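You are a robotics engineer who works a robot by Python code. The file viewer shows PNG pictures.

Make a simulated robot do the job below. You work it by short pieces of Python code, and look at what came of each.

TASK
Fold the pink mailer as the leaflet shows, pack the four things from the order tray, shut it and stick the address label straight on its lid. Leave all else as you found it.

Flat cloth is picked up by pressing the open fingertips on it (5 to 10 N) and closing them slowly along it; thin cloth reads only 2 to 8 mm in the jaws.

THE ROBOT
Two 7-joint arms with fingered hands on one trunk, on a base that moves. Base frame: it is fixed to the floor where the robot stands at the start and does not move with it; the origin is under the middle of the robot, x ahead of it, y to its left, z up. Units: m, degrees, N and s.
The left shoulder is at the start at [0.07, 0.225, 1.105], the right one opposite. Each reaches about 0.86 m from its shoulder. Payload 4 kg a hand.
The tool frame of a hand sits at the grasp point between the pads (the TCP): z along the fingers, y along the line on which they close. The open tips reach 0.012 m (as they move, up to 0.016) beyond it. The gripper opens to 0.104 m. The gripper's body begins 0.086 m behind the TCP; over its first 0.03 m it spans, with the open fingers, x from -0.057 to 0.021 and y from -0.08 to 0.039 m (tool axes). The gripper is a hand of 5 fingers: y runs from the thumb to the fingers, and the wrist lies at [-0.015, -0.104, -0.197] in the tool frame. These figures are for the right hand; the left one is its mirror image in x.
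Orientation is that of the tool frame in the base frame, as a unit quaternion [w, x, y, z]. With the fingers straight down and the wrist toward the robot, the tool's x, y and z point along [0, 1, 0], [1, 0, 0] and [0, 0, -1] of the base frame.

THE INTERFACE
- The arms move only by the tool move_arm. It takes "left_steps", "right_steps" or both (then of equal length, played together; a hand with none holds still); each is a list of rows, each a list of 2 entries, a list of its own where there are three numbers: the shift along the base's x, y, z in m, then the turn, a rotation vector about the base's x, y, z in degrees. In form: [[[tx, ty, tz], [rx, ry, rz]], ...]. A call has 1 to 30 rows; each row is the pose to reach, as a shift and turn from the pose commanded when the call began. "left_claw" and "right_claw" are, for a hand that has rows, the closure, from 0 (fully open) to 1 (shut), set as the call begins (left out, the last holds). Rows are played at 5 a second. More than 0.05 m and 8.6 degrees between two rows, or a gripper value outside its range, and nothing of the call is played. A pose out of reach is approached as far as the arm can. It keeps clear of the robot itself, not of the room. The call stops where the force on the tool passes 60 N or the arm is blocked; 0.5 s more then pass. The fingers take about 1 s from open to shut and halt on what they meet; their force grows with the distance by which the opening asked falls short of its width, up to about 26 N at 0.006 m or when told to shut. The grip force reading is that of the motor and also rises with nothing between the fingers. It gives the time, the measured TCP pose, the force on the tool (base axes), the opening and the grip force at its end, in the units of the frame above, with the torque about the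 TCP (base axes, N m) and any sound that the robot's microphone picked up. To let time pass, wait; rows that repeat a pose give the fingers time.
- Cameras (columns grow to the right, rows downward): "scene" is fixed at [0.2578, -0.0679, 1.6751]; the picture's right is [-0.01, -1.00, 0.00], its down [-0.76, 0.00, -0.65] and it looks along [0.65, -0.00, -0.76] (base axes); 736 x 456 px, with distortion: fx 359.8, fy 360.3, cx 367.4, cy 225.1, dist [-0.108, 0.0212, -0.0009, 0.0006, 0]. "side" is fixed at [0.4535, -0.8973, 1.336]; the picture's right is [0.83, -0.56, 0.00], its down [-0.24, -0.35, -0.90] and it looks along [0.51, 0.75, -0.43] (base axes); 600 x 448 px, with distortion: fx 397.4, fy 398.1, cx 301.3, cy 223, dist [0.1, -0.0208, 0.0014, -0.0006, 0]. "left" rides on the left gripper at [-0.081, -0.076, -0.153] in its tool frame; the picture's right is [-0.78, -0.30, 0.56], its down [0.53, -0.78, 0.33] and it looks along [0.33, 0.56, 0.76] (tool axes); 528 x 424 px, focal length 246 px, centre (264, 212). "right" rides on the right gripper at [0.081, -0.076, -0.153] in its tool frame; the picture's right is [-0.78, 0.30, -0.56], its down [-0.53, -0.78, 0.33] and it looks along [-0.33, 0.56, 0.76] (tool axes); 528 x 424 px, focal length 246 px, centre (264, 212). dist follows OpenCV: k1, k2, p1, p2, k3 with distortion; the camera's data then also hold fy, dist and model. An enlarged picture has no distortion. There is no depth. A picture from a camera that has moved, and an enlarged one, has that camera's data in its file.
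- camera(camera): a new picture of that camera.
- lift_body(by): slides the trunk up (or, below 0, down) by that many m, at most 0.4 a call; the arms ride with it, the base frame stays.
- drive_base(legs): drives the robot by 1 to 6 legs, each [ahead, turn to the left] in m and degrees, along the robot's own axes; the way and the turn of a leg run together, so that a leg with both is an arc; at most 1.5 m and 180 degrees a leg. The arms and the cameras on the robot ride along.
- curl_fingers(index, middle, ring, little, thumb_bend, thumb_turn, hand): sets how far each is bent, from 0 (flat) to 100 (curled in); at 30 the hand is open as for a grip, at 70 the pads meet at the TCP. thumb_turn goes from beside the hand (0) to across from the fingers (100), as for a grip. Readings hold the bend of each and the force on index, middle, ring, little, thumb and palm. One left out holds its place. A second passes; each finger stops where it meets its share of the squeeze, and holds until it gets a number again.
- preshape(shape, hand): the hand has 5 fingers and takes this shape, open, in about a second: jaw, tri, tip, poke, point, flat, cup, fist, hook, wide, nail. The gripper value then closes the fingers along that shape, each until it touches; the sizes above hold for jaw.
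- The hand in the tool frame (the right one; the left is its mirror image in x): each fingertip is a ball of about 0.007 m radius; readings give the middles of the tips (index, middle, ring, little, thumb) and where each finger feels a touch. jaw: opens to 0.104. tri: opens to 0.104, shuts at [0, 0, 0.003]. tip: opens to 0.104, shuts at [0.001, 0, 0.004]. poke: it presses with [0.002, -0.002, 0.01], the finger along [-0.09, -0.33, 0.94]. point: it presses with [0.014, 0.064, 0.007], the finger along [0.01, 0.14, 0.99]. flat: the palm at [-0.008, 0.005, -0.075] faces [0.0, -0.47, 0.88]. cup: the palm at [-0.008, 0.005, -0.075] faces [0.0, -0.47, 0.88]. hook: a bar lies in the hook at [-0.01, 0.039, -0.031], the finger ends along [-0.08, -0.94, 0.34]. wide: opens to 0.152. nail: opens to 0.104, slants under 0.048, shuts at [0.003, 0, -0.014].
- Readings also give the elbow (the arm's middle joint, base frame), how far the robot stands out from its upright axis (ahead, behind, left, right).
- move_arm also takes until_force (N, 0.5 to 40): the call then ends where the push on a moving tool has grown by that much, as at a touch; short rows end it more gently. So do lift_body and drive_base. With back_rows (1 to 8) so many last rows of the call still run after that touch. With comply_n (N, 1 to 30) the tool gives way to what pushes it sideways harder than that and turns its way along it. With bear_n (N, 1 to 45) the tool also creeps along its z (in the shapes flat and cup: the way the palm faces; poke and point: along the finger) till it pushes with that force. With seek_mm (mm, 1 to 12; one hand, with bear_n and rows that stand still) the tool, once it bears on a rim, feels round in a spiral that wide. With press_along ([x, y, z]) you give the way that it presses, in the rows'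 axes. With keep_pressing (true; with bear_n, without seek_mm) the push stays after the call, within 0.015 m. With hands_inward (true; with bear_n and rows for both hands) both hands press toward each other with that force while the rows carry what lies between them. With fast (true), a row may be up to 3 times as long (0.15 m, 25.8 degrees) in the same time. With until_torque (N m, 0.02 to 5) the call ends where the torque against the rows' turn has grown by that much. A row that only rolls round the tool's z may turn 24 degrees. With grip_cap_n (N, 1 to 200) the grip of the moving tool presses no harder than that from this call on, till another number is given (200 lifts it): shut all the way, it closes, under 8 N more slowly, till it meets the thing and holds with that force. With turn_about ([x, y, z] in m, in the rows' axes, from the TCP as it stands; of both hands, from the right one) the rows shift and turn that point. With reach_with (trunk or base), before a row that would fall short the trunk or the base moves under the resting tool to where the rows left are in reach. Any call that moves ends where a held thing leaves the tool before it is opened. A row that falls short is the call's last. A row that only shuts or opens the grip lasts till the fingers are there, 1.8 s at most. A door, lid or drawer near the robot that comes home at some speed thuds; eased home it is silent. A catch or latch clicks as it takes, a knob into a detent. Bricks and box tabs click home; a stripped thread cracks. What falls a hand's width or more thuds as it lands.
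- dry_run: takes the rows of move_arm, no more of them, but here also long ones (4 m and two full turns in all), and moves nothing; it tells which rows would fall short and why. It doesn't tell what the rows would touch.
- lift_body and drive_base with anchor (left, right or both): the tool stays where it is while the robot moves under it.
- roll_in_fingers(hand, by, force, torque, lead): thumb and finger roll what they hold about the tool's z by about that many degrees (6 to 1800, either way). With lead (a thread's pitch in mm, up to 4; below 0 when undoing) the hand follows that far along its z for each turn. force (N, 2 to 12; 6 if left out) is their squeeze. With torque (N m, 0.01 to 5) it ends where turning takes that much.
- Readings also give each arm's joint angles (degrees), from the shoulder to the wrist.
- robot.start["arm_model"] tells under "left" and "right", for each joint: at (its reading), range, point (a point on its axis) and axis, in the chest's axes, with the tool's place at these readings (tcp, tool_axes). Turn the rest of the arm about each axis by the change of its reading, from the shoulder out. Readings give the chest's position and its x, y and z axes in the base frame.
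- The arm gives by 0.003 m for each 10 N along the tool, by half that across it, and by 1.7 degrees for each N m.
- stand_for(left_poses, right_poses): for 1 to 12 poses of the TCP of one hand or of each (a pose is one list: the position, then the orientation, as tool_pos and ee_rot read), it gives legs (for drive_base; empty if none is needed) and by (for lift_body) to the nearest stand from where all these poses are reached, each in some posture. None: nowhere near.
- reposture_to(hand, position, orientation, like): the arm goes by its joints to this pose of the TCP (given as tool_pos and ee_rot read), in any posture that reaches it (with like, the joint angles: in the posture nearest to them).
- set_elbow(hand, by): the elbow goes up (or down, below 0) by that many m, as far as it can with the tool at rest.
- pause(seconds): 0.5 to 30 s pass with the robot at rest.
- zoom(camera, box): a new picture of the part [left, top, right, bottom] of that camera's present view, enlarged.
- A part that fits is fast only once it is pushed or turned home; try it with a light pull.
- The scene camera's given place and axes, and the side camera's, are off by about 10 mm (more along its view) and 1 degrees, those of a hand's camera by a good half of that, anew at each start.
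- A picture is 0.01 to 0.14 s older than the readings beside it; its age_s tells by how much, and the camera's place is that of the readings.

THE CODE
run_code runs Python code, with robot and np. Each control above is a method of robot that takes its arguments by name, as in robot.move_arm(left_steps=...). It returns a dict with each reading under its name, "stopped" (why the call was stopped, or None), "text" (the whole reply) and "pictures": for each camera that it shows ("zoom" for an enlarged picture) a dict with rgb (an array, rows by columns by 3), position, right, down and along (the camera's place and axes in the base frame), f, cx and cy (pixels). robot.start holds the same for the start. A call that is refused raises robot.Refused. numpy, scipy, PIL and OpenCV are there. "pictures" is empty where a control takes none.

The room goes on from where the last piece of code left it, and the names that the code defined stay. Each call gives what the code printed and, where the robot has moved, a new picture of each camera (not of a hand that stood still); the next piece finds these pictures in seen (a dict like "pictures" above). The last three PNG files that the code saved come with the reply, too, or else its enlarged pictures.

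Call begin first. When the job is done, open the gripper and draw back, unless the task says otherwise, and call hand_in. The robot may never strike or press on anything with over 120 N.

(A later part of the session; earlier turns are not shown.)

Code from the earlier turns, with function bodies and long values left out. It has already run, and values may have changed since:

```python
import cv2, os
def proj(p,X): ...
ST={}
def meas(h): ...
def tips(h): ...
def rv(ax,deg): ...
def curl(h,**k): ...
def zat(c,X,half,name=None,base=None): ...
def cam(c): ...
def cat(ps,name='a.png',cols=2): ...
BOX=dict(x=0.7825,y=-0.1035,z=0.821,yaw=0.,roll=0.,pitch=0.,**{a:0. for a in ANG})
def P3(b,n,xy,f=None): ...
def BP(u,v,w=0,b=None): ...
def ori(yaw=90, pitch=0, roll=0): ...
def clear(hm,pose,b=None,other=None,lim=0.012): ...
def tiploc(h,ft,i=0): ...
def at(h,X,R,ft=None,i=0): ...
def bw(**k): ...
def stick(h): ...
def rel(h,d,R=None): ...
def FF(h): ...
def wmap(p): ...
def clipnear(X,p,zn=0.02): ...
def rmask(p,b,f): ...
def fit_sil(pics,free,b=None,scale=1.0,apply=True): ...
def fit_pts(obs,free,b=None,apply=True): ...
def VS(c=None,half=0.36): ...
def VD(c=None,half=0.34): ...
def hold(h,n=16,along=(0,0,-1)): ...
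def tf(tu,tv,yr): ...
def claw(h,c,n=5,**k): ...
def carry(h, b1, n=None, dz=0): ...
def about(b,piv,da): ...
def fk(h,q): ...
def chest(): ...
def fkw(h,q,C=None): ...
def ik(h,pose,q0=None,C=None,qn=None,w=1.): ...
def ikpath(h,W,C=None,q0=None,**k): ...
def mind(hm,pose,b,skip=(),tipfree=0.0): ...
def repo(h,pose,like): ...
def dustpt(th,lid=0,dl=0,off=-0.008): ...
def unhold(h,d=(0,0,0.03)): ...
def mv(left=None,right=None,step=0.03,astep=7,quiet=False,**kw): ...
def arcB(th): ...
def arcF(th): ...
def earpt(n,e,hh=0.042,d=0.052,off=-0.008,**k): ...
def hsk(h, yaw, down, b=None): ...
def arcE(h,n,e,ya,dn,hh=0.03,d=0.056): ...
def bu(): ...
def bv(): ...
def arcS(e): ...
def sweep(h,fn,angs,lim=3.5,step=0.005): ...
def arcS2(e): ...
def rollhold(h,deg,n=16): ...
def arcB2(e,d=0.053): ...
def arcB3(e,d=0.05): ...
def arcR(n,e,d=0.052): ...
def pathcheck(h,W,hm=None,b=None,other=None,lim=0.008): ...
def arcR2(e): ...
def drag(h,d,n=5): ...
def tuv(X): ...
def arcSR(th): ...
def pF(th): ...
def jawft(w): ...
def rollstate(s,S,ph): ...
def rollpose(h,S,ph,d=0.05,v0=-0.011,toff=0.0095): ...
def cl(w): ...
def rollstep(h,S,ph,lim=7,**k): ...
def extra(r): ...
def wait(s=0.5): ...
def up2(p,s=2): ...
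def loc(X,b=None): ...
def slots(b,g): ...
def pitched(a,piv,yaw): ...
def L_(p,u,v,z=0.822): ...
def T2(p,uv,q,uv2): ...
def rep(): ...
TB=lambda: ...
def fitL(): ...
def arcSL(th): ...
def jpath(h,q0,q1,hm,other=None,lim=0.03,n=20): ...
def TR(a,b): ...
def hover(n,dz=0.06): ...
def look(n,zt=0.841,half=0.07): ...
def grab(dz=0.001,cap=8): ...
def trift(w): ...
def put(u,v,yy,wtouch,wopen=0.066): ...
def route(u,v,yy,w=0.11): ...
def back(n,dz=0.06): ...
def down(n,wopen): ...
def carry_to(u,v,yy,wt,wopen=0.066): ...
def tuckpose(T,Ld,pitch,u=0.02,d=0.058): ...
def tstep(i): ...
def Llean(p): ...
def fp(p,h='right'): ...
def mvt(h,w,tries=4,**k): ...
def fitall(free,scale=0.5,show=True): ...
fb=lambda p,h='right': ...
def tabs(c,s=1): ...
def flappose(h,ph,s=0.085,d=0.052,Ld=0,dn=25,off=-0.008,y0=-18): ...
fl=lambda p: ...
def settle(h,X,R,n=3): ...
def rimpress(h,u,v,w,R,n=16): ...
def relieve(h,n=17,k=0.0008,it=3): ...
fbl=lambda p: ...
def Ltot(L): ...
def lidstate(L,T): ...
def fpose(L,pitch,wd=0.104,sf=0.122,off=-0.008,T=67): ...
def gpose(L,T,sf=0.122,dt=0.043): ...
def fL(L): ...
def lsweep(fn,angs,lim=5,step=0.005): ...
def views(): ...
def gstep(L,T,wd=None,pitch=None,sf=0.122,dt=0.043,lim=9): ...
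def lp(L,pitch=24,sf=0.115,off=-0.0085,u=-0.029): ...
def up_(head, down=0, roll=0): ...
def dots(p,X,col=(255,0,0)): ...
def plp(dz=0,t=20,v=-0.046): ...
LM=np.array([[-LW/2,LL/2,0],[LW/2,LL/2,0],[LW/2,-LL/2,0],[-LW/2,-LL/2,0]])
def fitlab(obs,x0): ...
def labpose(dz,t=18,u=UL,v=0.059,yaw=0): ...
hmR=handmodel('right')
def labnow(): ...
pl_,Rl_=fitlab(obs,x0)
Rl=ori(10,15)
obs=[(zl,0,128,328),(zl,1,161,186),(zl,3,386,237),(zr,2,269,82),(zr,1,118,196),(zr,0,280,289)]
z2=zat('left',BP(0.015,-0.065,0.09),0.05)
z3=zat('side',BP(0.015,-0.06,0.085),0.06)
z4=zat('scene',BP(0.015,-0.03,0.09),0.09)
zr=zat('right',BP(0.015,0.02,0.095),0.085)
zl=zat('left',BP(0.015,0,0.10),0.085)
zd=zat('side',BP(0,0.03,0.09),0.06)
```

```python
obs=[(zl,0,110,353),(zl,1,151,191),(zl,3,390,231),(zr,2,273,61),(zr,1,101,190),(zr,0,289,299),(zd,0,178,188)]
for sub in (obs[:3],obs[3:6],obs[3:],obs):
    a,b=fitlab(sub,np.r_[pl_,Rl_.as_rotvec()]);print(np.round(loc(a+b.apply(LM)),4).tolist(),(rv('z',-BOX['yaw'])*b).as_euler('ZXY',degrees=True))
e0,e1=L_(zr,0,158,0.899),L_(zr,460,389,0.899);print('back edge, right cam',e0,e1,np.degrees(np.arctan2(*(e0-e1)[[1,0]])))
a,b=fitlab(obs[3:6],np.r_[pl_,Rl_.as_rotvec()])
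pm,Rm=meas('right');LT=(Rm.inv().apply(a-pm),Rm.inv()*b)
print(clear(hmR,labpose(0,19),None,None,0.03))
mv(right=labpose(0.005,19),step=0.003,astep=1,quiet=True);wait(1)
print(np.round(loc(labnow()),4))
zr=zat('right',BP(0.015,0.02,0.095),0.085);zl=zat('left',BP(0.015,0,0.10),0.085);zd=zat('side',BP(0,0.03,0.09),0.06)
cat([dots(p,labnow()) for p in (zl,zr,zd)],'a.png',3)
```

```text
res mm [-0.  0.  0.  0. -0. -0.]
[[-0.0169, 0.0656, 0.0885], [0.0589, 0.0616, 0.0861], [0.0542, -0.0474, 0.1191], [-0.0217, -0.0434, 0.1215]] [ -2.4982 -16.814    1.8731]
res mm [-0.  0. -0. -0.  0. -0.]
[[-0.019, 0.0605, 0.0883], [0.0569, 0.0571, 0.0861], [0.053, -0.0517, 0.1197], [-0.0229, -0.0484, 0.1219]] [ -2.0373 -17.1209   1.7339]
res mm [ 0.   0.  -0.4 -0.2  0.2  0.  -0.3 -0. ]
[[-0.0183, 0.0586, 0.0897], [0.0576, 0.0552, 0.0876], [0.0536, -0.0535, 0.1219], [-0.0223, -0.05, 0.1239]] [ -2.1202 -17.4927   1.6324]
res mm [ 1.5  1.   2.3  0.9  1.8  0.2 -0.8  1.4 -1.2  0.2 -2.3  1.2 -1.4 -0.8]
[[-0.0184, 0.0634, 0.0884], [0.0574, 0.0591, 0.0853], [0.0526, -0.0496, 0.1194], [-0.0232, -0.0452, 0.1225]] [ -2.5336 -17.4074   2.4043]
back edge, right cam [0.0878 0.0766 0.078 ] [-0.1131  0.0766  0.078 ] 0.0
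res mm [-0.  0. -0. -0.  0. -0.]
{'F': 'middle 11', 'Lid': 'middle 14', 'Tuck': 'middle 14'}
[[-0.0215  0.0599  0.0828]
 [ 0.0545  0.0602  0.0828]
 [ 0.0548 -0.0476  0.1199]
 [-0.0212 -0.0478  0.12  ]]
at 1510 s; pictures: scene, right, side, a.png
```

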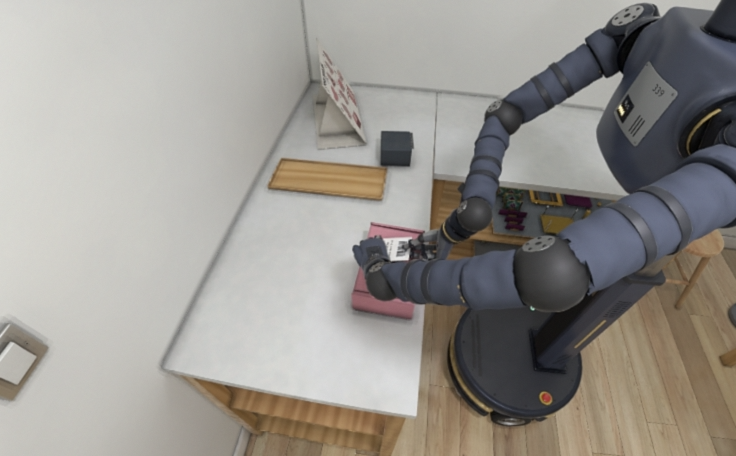

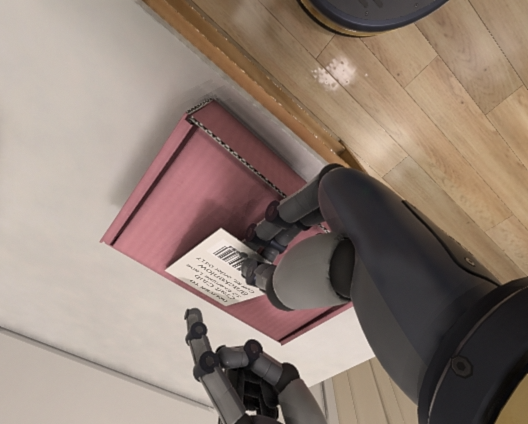

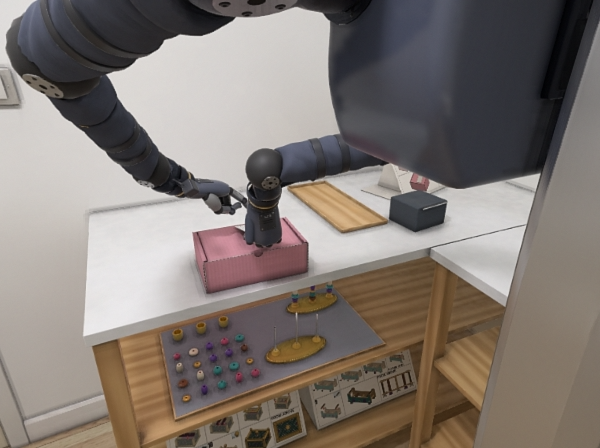

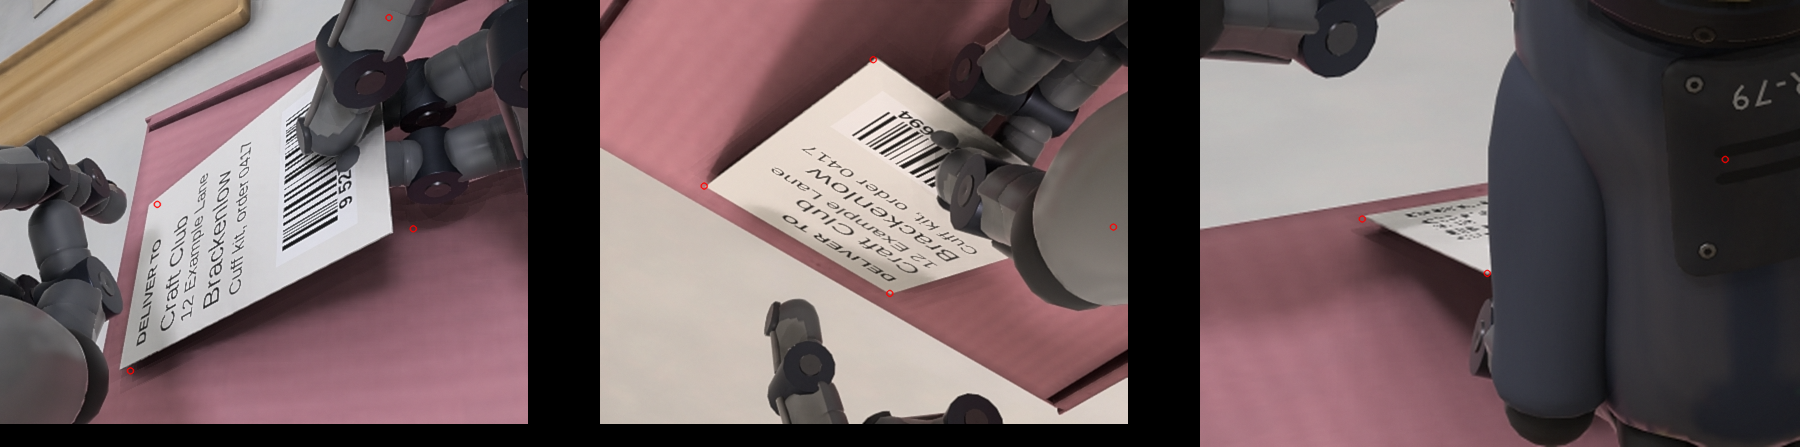

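```python
mv(right=labpose(0.0012,19),step=0.002,astep=1,quiet=True);wait()
print(np.round(loc(labnow()),4)[:2],ST['right_finger forces'],ST['right_mean force'])
mv(left=at('left',BP(0.016,0.048,0.098),Rl),step=0.008,quiet=True);wait()
print(loc(tips('left'))[0])
for k in range(10):
    mv(left=rel('left',(0,0,-0.0015)),quiet=True);wait()
    print(loc(tips('left'))[0],ST['left_finger forces'][0],ST['left_mean force'],ST['right_finger forces'])
    if ST['left_finger forces'][0]>1.2: break
zr=zat('right',BP(0.015,0.02,0.095),0.085);zl=zat('left',BP(0.015,0,0.10),0.085);zd=zat('side',BP(0,0.03,0.09),0.06)
cat([dots(p,labnow()) for p in (zl,zr,zd)],'a.png',3)
```

```text
[[-0.0239  0.0604  0.0789]
 [ 0.0521  0.0606  0.0789]] [2.4, 3.2, 0.1, 0.0, 5.6, 0.0] [0.19, -0.03, 0.0]
[0.0165 0.0476 0.0989]
[0.0154 0.0469 0.0986] 0.0 [0.14, -0.02, 0.28] [2.2, 3.6, 0.1, 0.0, 5.9, 0.1]
[0.0147 0.0471 0.0956] 0.0 [0.07, 0.09, -0.14] [2.3, 3.7, 0.0, 0.0, 5.9, 0.0]
[0.0164 0.0486 0.0943] 0.0 [-0.24, 0.2, -0.34] [2.6, 3.1, 0.0, 0.0, 5.7, 0.1]
[0.0158 0.0471 0.0928] 0.2 [0.04, 0.03, 0.06] [2.5, 3.1, 0.1, 0.0, 5.7, 0.0]
[0.0173 0.0483 0.0908] 1.0 [-0.03, -0.08, 1.02] [2.6, 3.2, 0.0, 0.0, 5.5, 0.0]
[0.0182 0.0495 0.0903] 2.4 [-0.6, -0.13, 2.63] [2.7, 3.2, 0.0, 0.0, 5.5, 0.1]
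at 1519 s; pictures: scene, left, side, a.png
```

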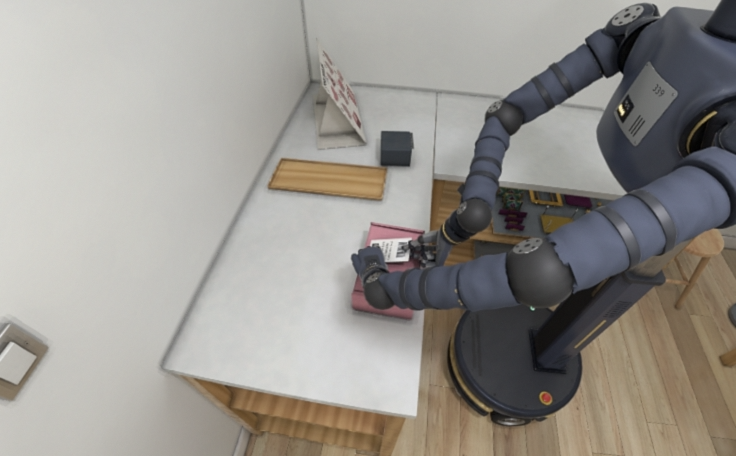

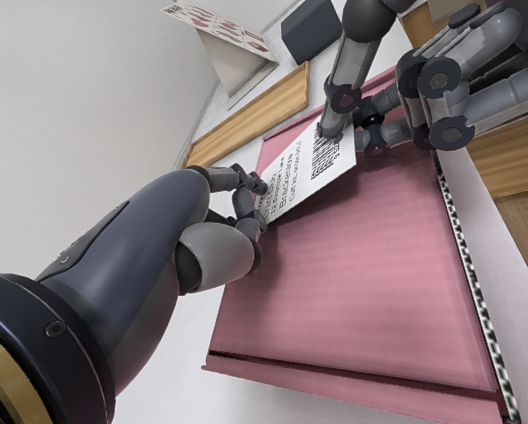

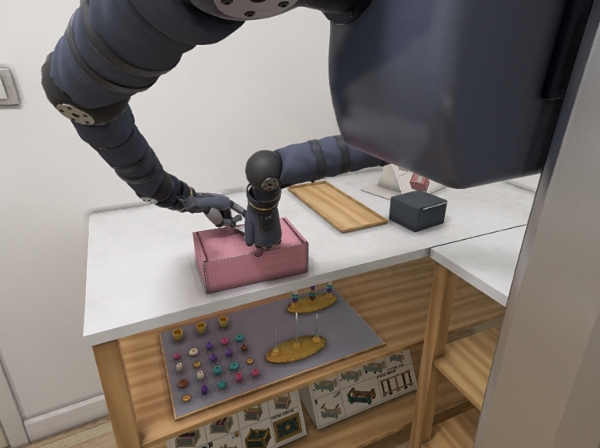

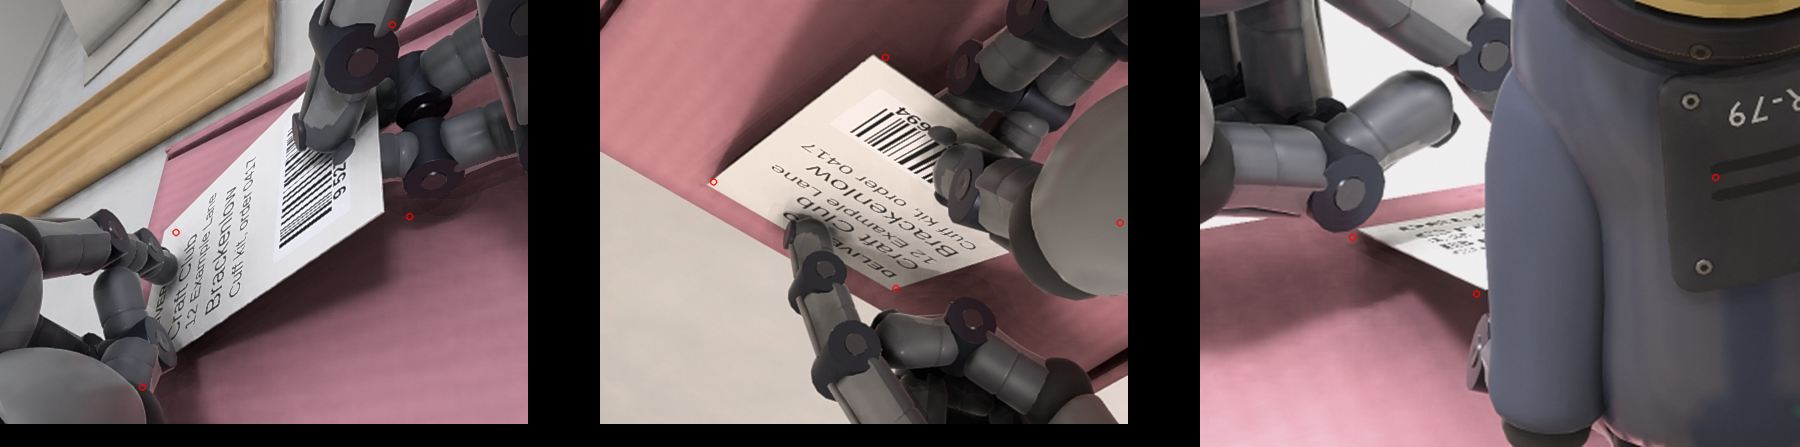

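```python
a,b=fitlab([(zr,2,273,55),(zr,1,107,183),(zr,0,299,287)],np.r_[pl_,Rl_.as_rotvec()]);print(np.round(loc(a+b.apply(LM)),4).tolist(),(rv('z',-BOX['yaw'])*b).as_euler('ZXY',degrees=True))
print(ST['right_bend'])
r=curl('right',thumb_bend=58);print(r['stopped']);wait()
print(ST['right_bend'],ST['right_fingertips'],ST['right_finger forces'],ST['left_finger forces'])
zr=zat('right',BP(0.015,0.02,0.095),0.085);zl=zat('left',BP(0.015,0,0.10),0.085);zs=zat('scene',BP(0.015,0.0,0.09),0.11)
cat([dots(p,labnow()) for p in (zl,zr,zs)],'a.png',2)
```

```text
res mm [ 0. -0.  0. -0.  0. -0.]
[[-0.0212, 0.0536, 0.0835], [0.0548, 0.0557, 0.0847], [0.0572, -0.0513, 0.1237], [-0.0188, -0.0535, 0.1225]] [  1.2839 -20.0392  -0.9559]
[70.0, 71.0, 100.0, 100.0, 70.0, 100.0]
None
[69.0, 71.0, 100.0, 100.0, 58.0, 100.0] [[0.009, 0.0035, 0.0047], [-0.0096, 0.0039, 0.003], [-0.025, -0.0042, -0.0666], [-0.037, -0.0051, -0.0708], [-0.002, -0.0266, 0.0031]] [0.3, 0.1, 0.0, 0.1, 0.0, 0.0] [2.5, 0.0, 0.0, 0.1, 0.0, 0.0]
at 1520 s; pictures: scene, right, side, a.png
```

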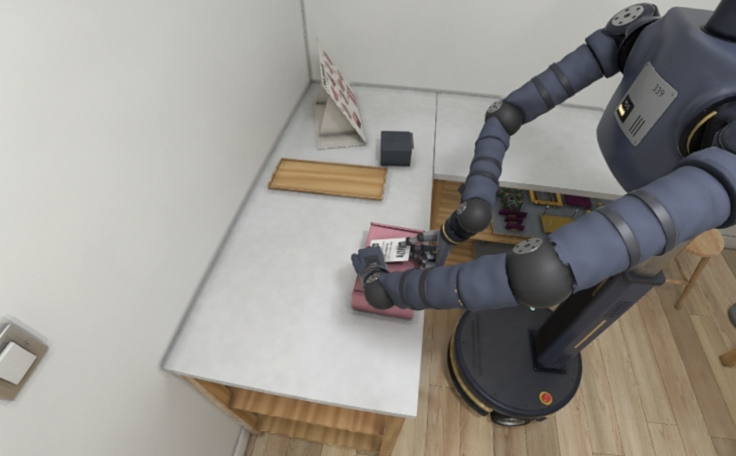

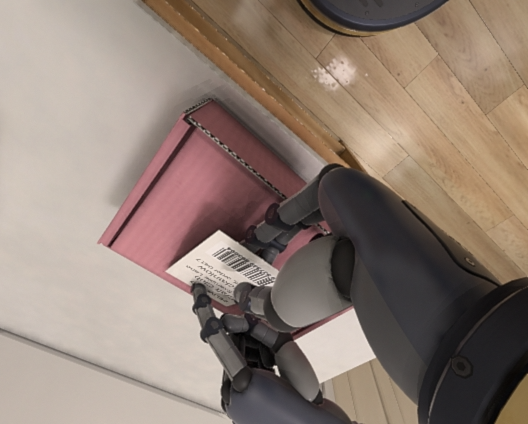

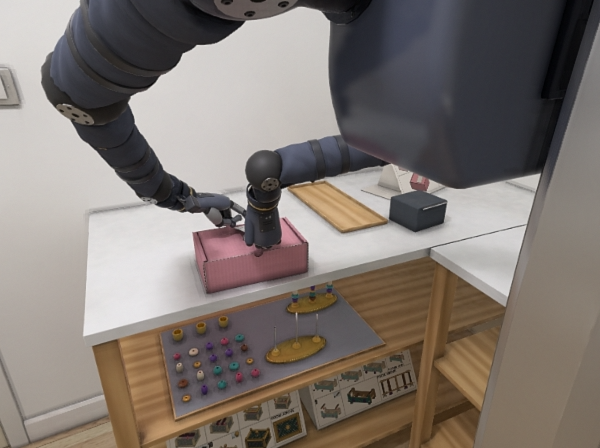

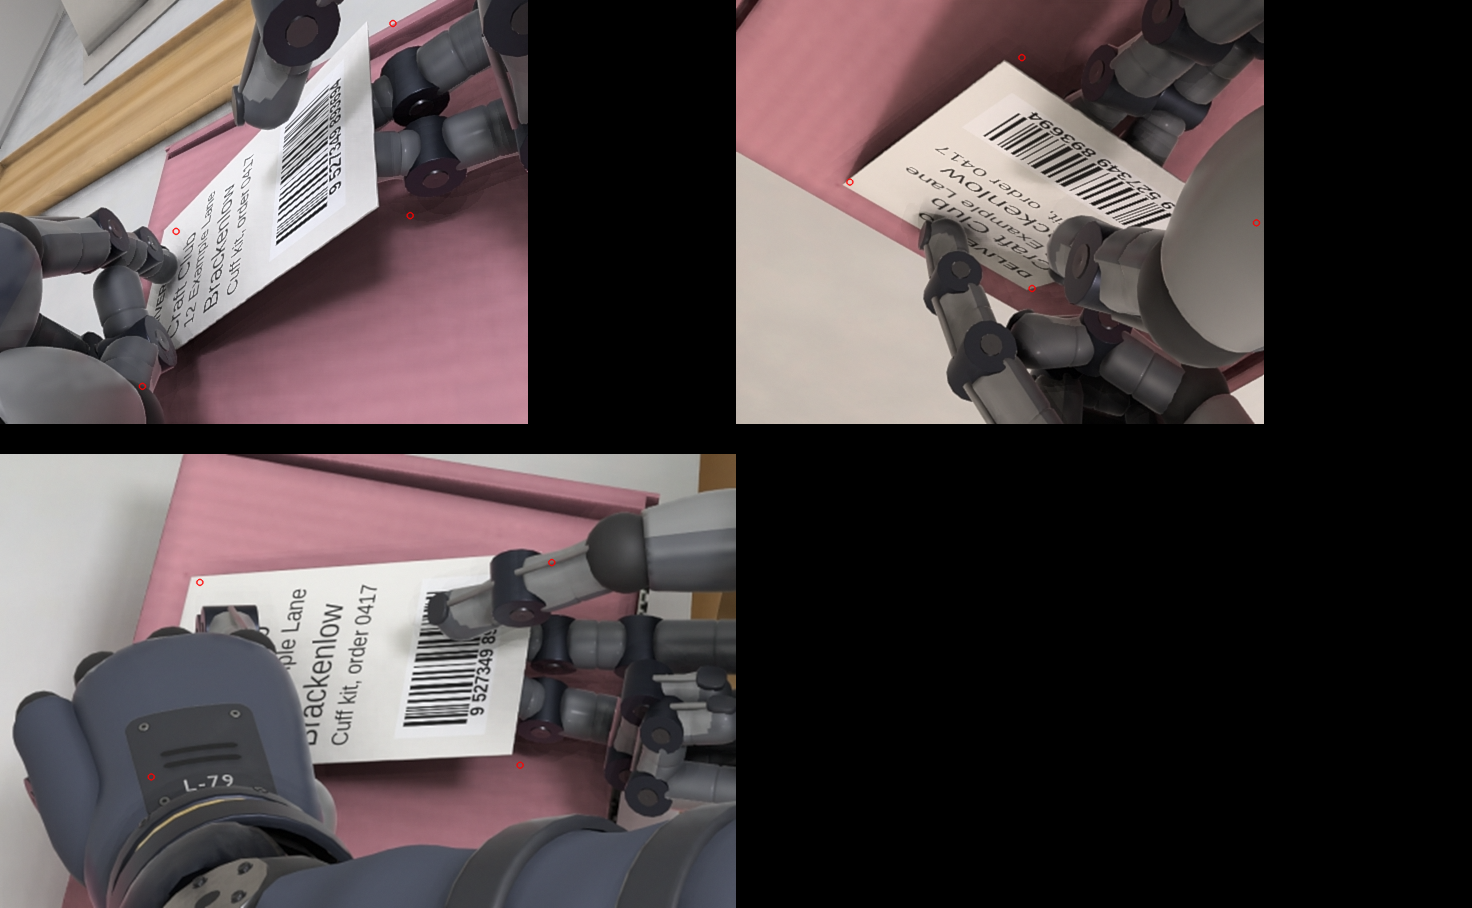

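```python
a,b=fitlab([(zr,2,269,61),(zr,1,107,185),(zr,0,299,287),(zs,1,191,122),(zs,3,513,299)],np.r_[pl_,Rl_.as_rotvec()]);eu=(rv('z',-BOX['yaw'])*b).as_euler('ZXY',degrees=True);print(np.round(loc(a+b.apply(LM)),4).tolist(),eu)
assert abs(eu[0])<1.6
ims=[]
for k in range(6):
    mvt('right',rel('right',-0.004*bv()+np.array([0,0,-0.0005])),step=0.001,quiet=True);wait()
    print(k,ST['right_finger forces'],ST['left_finger forces'][0],loc(tips('right'))[0])
    ims.append(zat('left',BP(0.015,-0.01,0.10),0.09))
cat(ims,'a.png',3)
```

```text
res mm [-0.6  0.6  0.5  0.3 -1.8 -0.   0.2  1.   1.3  0.6]
[[-0.0234, 0.0607, 0.0785], [0.0525, 0.063, 0.0794], [0.0552, -0.0443, 0.118], [-0.0207, -0.0465, 0.1171]] [  1.4435 -19.7895  -0.7447]
0 [0.1, 0.0, 0.0, 0.0, 0.0, 0.1] 2.2 [ 0.0243 -0.0395  0.107 ]
1 [0.2, 0.1, 0.0, 0.0, 0.0, 0.0] 1.7 [ 0.0246 -0.0445  0.1081]
2 [0.3, 0.2, 0.0, 0.1, 0.1, 0.0] 1.6 [ 0.024  -0.0481  0.1053]
3 [0.2, 0.0, 0.0, 0.0, 0.0, 0.1] 1.3 [ 0.025  -0.052   0.1061]
4 [0.0, 0.0, 0.0, 0.0, 0.0, 0.0] 0.0 [ 0.0256 -0.0564  0.1066]
5 [0.0, 0.1, 0.0, 0.0, 0.0, 0.1] 0.0 [ 0.0258 -0.0605  0.1051]
at 1531 s; pictures: scene, right, side, a.png
```

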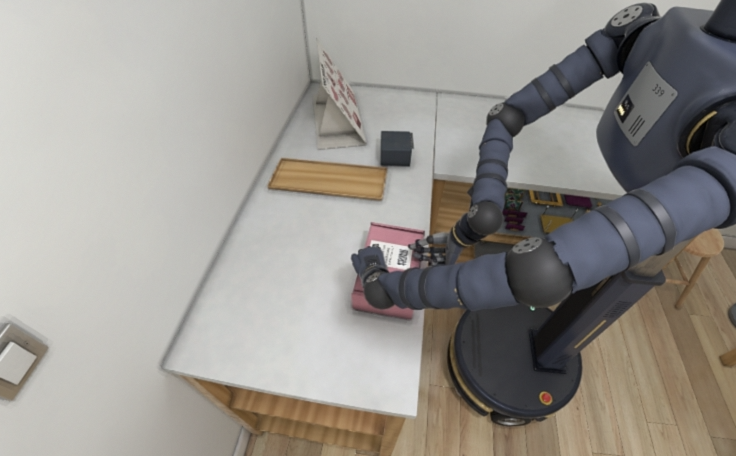

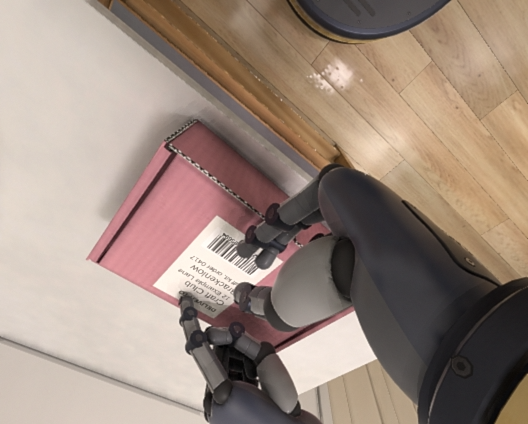

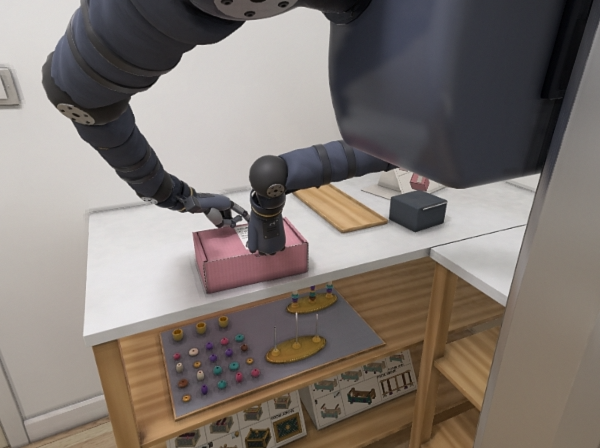

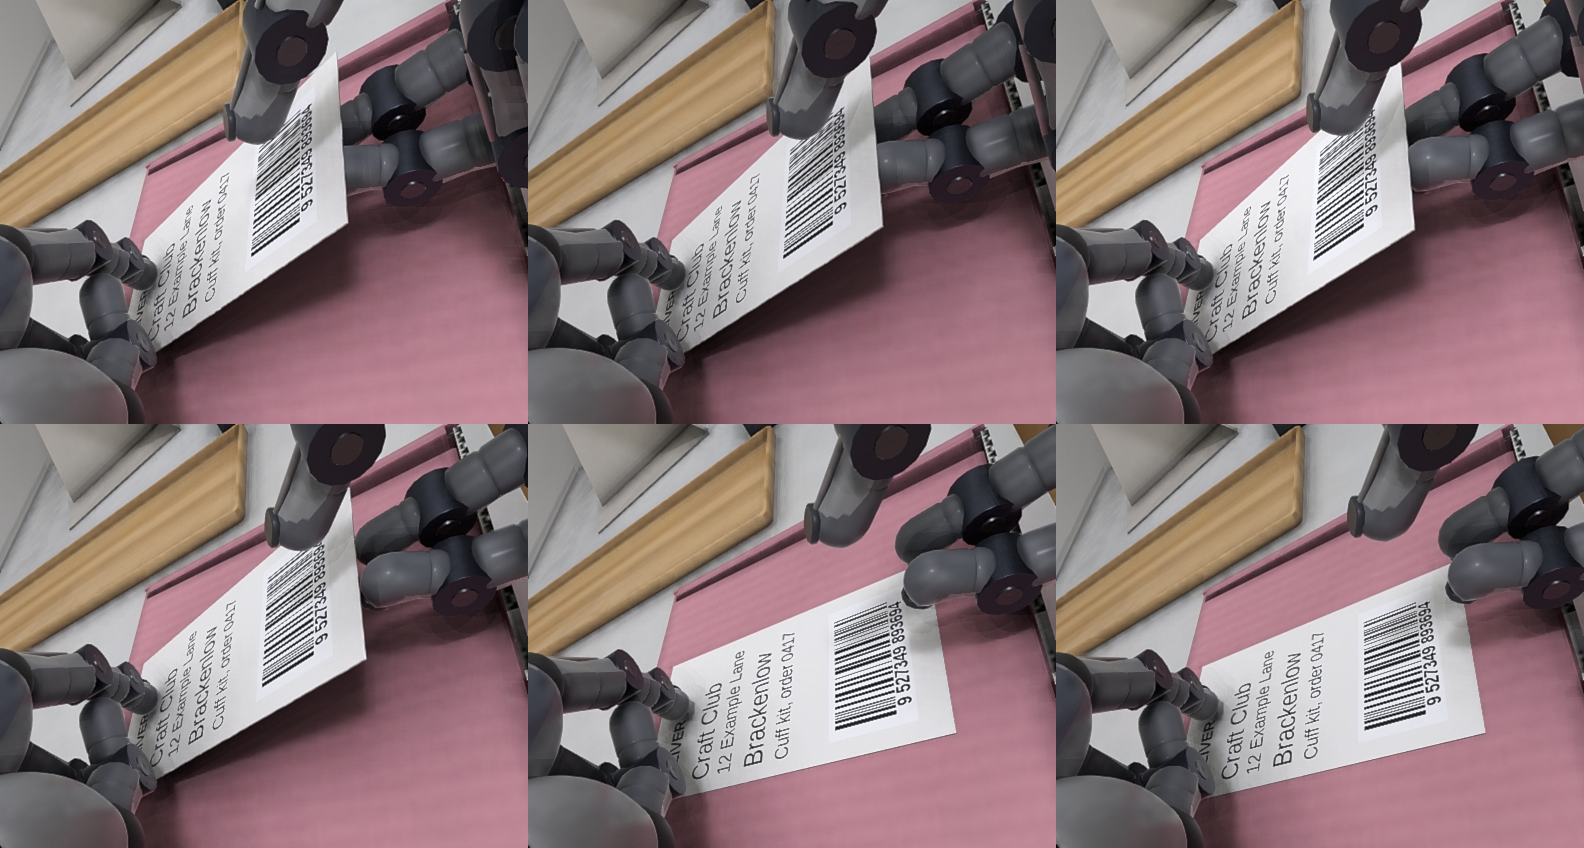

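```python
mvt('right',rel('right',-0.05*bv()+0.04*bu()+np.array([0,0,0.05])),step=0.015,quiet=True)
mv(left=rel('left',(0,0,0.03)),step=0.01,quiet=True)
mv(left=at('left',BP(-0.10,0.13,0.16),ori(20,15)),step=0.025,quiet=True);wait()
zs=zat('scene',BP(0.0,0.0,0.078),0.17);zr=zat('right',BP(0.0,0.0,0.078),0.14);zd=zat('side',BP(0,0.0,0.078),0.15);l=cam('left')
def lidortho(p,s=2500,w=0.0785):
    us=(np.arange(int(0.28*s))+.5)/s-0.14;vs=0.1-(np.arange(int(0.2*s))+.5)/s;U,V=np.meshgrid(us,vs)
    X=P3(BOX,'base',np.c_[U.ravel(),V.ravel(),np.full(U.size,w)]);uv=proj(p,X).astype(np.float32)
    return cv2.remap(p['rgb'],uv[:,0].reshape(U.shape),uv[:,1].reshape(U.shape),cv2.INTER_CUBIC)
cat([lidortho(zs),lidortho(zd),lidortho(zr),lidortho(l)],'a.png',2)
```

```text
at 1536 s; pictures: scene, right, left, side, a.png
```

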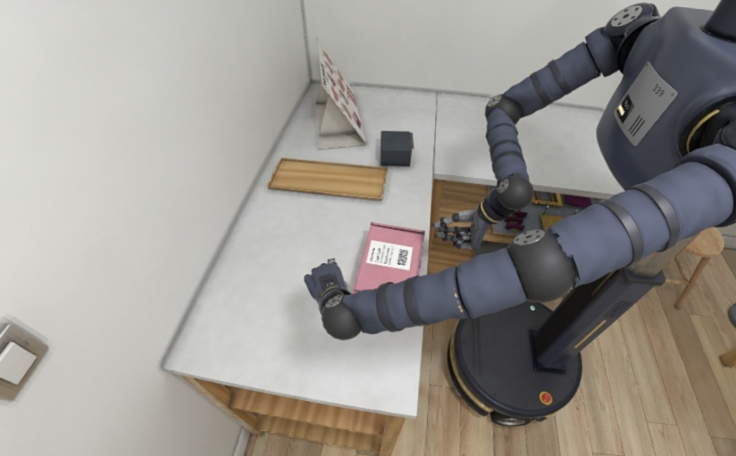

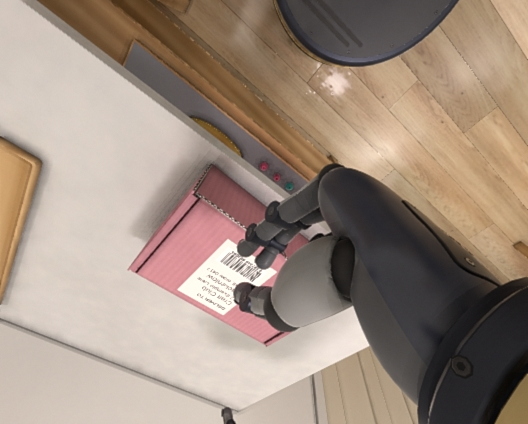

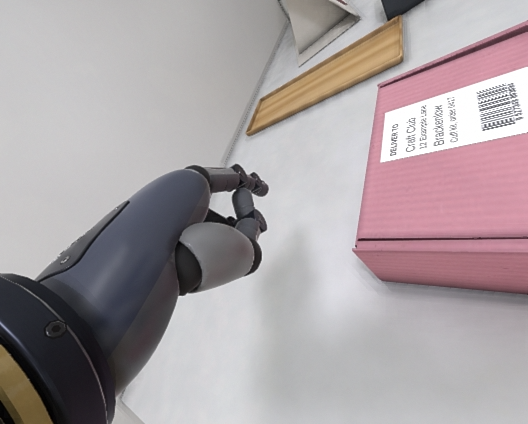

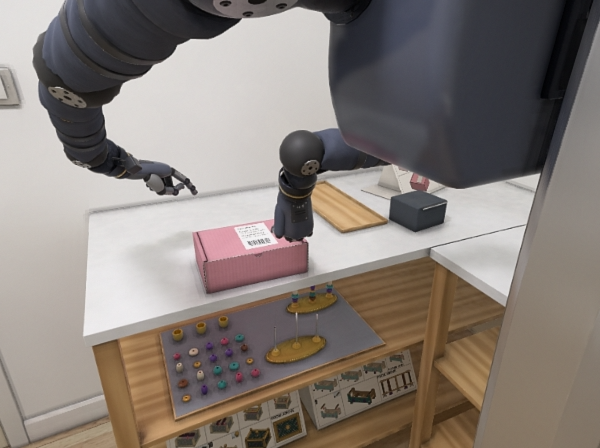

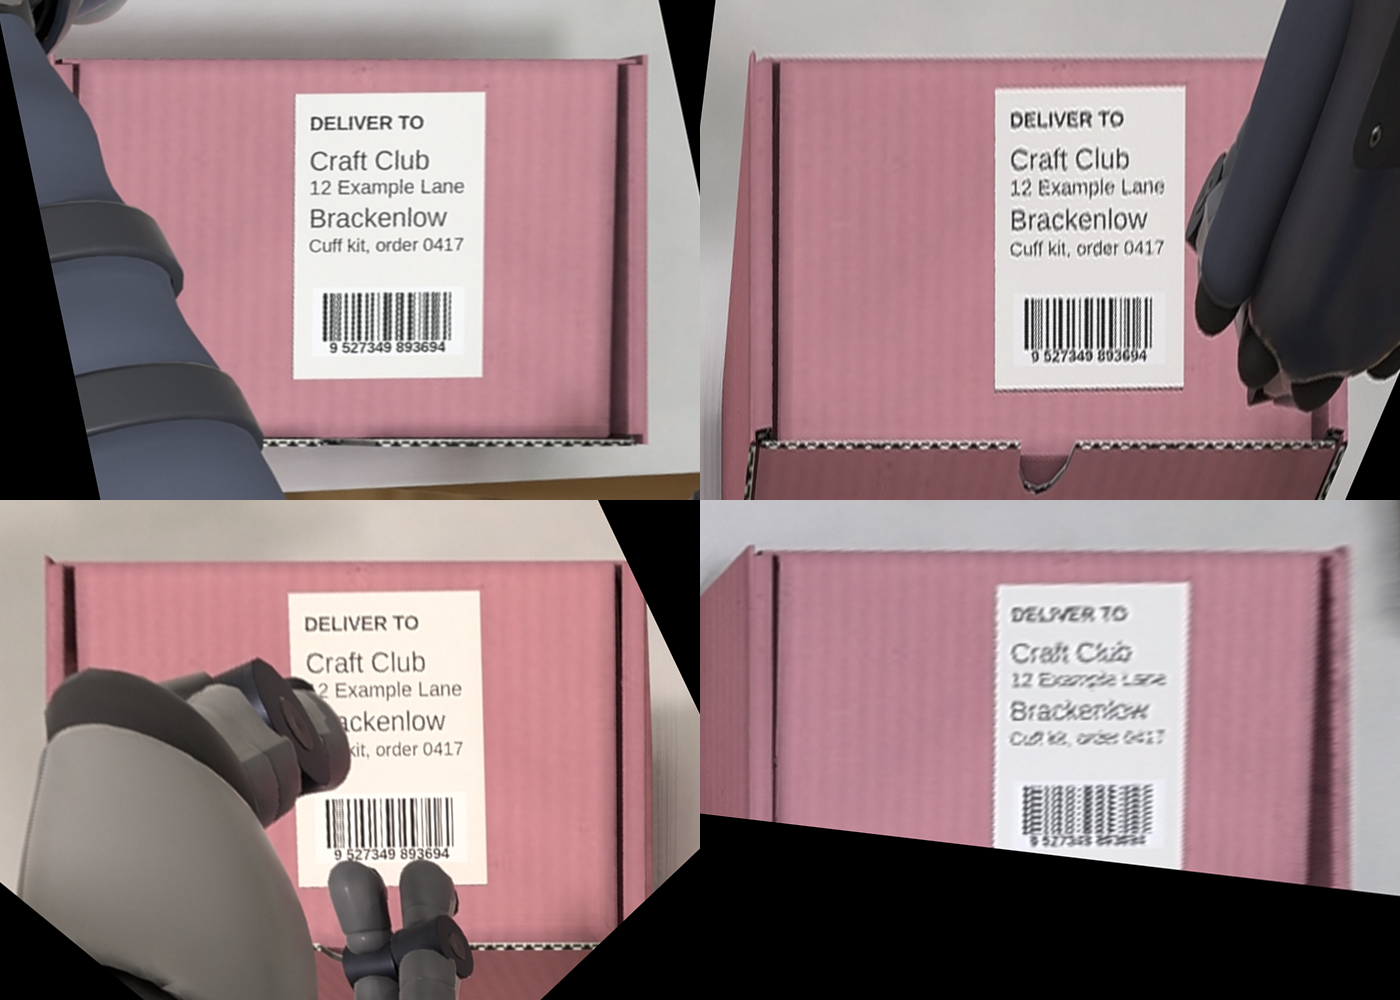

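```python
mvt('right',rel('right',-0.02*bv()+0.08*bu()+np.array([0,0,0.03])),step=0.02,quiet=True)
LU,LV=0.0155,0.005
def presslab(du,dv,n=7,hold_s=1.0):
    mv(left=at('left',BP(LU+du,LV+dv,0.097),Rl),step=0.02,quiet=True);wait()
    mv(left=at('left',BP(LU+du,LV+dv,0.0875),Rl),step=0.003,quiet=True);wait()
    log=[]
    for k in range(14):
        f=ST['left_finger forces'][0];log.append((round(float(loc(tips('left'))[0][2]),4),f))
        if f>n: break
        mv(left=rel('left',(0,0,-0.0015)),quiet=True);wait()
    wait(hold_s);print((du,dv),np.round(loc(tips('left'))[0],4),log,ST['left_finger forces'],ST['left_mean force'])
    p=zat('left',BP(0.015,0.0,0.08),0.12)
    mv(left=rel('left',(0,0,0.018)),step=0.004,quiet=True)
    return p
mv(left=at('left',BP(LU,LV+0.02,0.13),Rl),step=0.025,quiet=True)
p=presslab(0,0)
wait();cat([p,zat('left',BP(0.015,0.0,0.08),0.12),zat('side',BP(0,0.0,0.06),0.15),zat('right',BP(0,0.0,0.06),0.15)],'a.png',2)
```

```text
(0, 0) [0.0155 0.0048 0.0817] [(0.0881, 0.1), (0.0868, 0.0), (0.0865, 0.0), (0.0834, 0.8), (0.0829, 1.4), (0.0842, 2.5), (0.0821, 3.8), (0.0812, 5.7), (0.0826, 6.3), (0.0817, 7.9)] [8.0, 0.1, 0.1, 0.0, 0.1, 0.1] [-2.67, 0.01, 8.01]
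at 1553 s; pictures: scene, right, left, side, a.png
```

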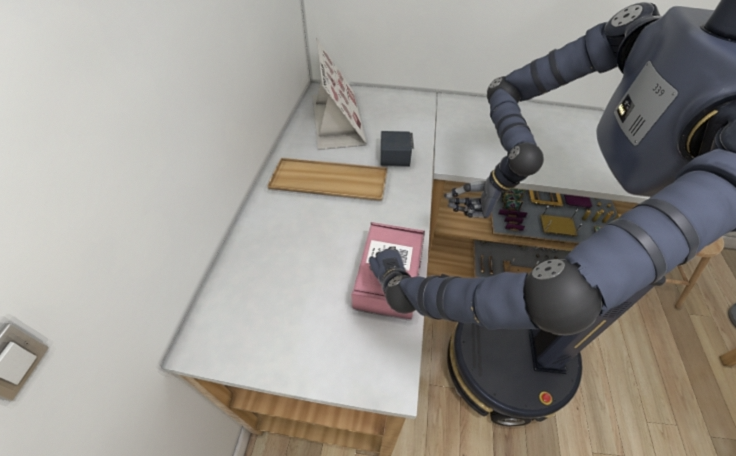

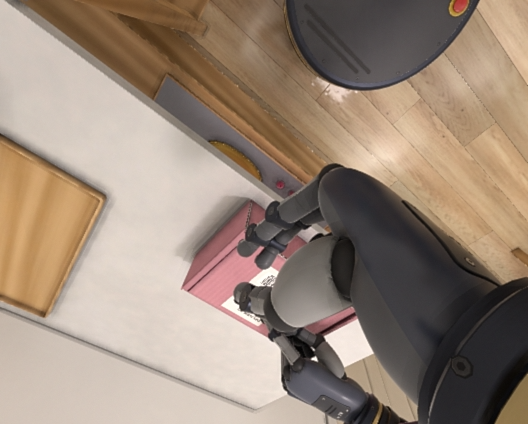

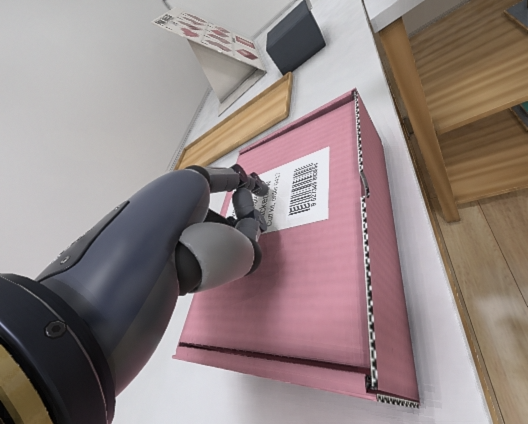

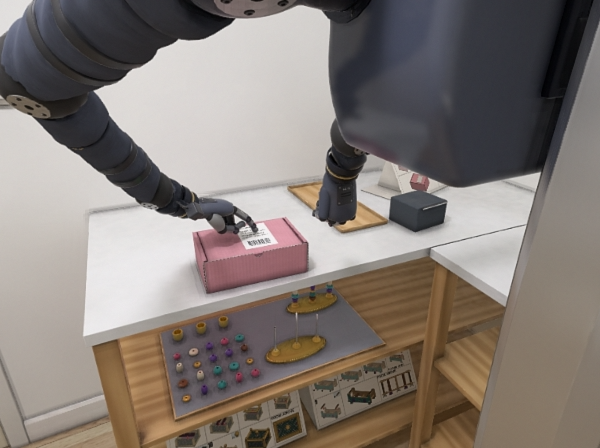

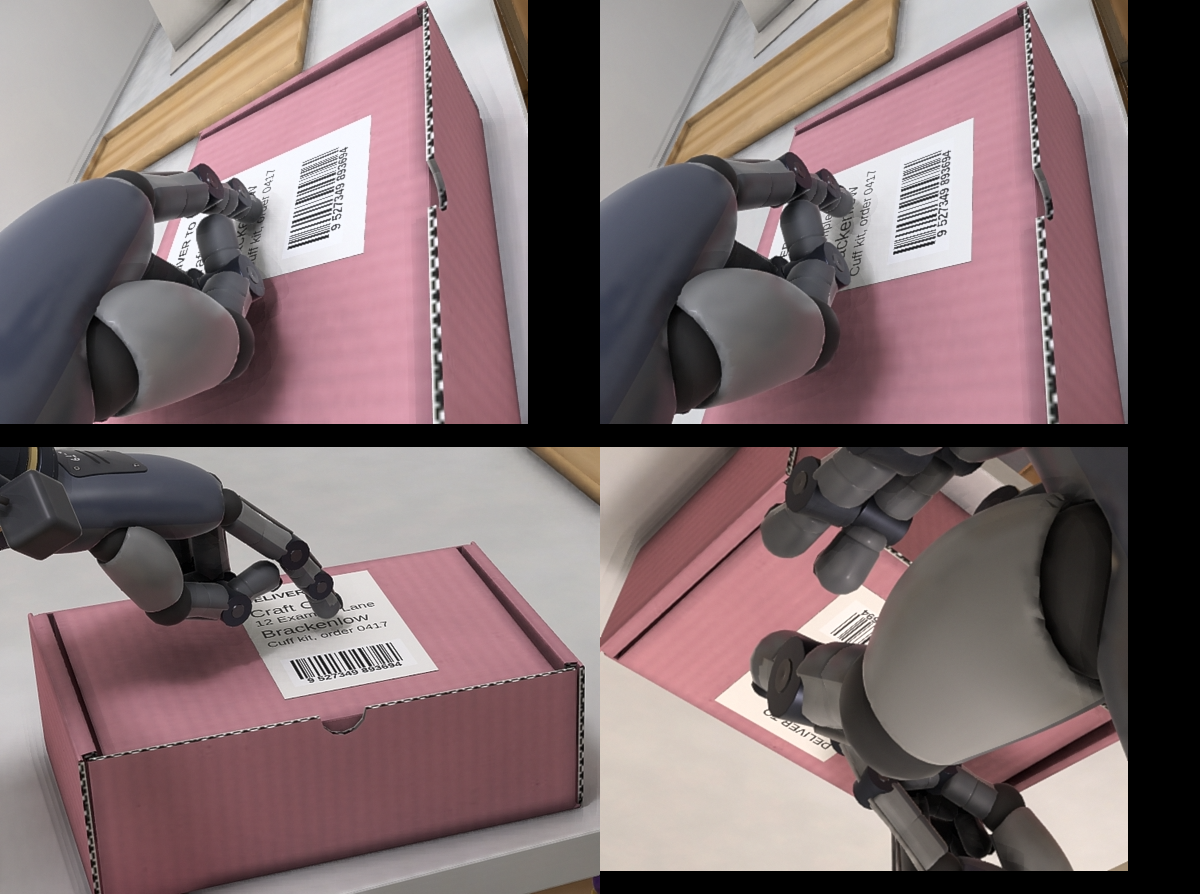

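```python
for du,dv in [(0,0.043),(0.026,0.043),(0.026,0),(0.026,-0.043),(0,-0.043),(-0.026,-0.043),(-0.026,0),(-0.026,0.043)]:
    p=presslab(du,dv,6,0.8)
mv(left=rel('left',(0,0,0.03)),step=0.01,quiet=True)
mv(left=at('left',BP(-0.10,0.13,0.16),ori(20,15)),step=0.025,quiet=True);wait()
zs=zat('scene',BP(0.0,0.0,0.078),0.17);zd=zat('side',BP(0,0.0,0.06),0.16)
cat([lidortho(zs),lidortho(zd),zs,zd],'a.png',2)
```

```text
(0, 0.043) [0.0176 0.0472 0.084 ] [(0.0879, 0.1), (0.0862, 0.3), (0.0852, 0.9), (0.0846, 2.2), (0.0849, 3.2), (0.0834, 4.7), (0.0844, 5.8), (0.084, 6.8)] [7.0, 0.1, 0.0, 0.0, 0.0, 0.0] [-2.32, -0.21, 6.86]
(0.026, 0.043) [0.0426 0.0468 0.0847] [(0.0878, 0.0), (0.0863, 0.2), (0.086, 1.1), (0.0849, 2.4), (0.0844, 3.3), (0.0848, 4.6), (0.0852, 6.0), (0.0847, 6.7)] [7.0, 0.0, 0.1, 0.0, 0.0, 0.0] [-2.35, -0.46, 6.71]
(0.026, 0) [0.0426 0.0054 0.0828] [(0.0876, 0.0), (0.0855, 0.1), (0.0841, 0.3), (0.084, 1.7), (0.0846, 2.8), (0.083, 3.6), (0.0819, 5.5), (0.0826, 6.8)] [6.6, 0.0, 0.0, 0.0, 0.0, 0.0] [-1.99, -0.08, 6.6]
(0.026, -0.043) [ 0.0416 -0.0362  0.0816] [(0.0877, 0.0), (0.0871, 0.0), (0.0851, 0.1), (0.0843, 0.1), (0.0821, 1.5), (0.0821, 2.4), (0.0815, 3.9), (0.0816, 4.6), (0.0815, 5.7), (0.0816, 7.5)] [7.5, 0.0, 0.0, 0.1, 0.1, 0.0] [-2.98, 0.06, 7.33]
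(0, -0.043) [ 0.0149 -0.0377  0.0804] [(0.0884, 0.0), (0.0881, 0.0), (0.0846, 0.1), (0.0836, 0.1), (0.0828, 1.5), (0.0812, 2.5), (0.0825, 3.2), (0.0834, 4.8), (0.0831, 6.0), (0.0804, 7.3)] [7.3, 0.0, 0.0, 0.0, 0.0, 0.0] [-2.89, -0.85, 7.59]
(-0.026, -0.043) [-0.0106 -0.0368  0.0812] [(0.0885, 0.1), (0.088, 0.0), (0.0858, 0.0), (0.0846, 0.4), (0.0817, 1.4), (0.0822, 2.1), (0.0821, 3.0), (0.0821, 4.3), (0.0812, 6.1)] [6.2, 0.1, 0.1, 0.1, 0.0, 0.0] [-1.9, 0.11, 6.3]
(-0.026, 0) [-0.0099  0.0032  0.0831] [(0.0885, 0.0), (0.0863, 0.1), (0.0852, 0.2), (0.0842, 1.2), (0.0831, 2.4), (0.0828, 3.2), (0.0829, 4.6), (0.0831, 6.1)] [6.2, 0.0, 0.0, 0.0, 0.0, 0.0] [-1.93, -0.4, 6.39]
(-0.026, 0.043) [-0.0081  0.0478  0.0845] [(0.0886, 0.1), (0.0868, 0.3), (0.0865, 0.8), (0.0852, 2.5), (0.0852, 3.3), (0.0845, 4.5), (0.0842, 5.7), (0.0846, 7.2)] [7.2, 0.0, 0.1, 0.0, 0.1, 0.0] [-3.27, -0.19, 7.07]
at 1657 s; pictures: scene, left, side, a.png
```

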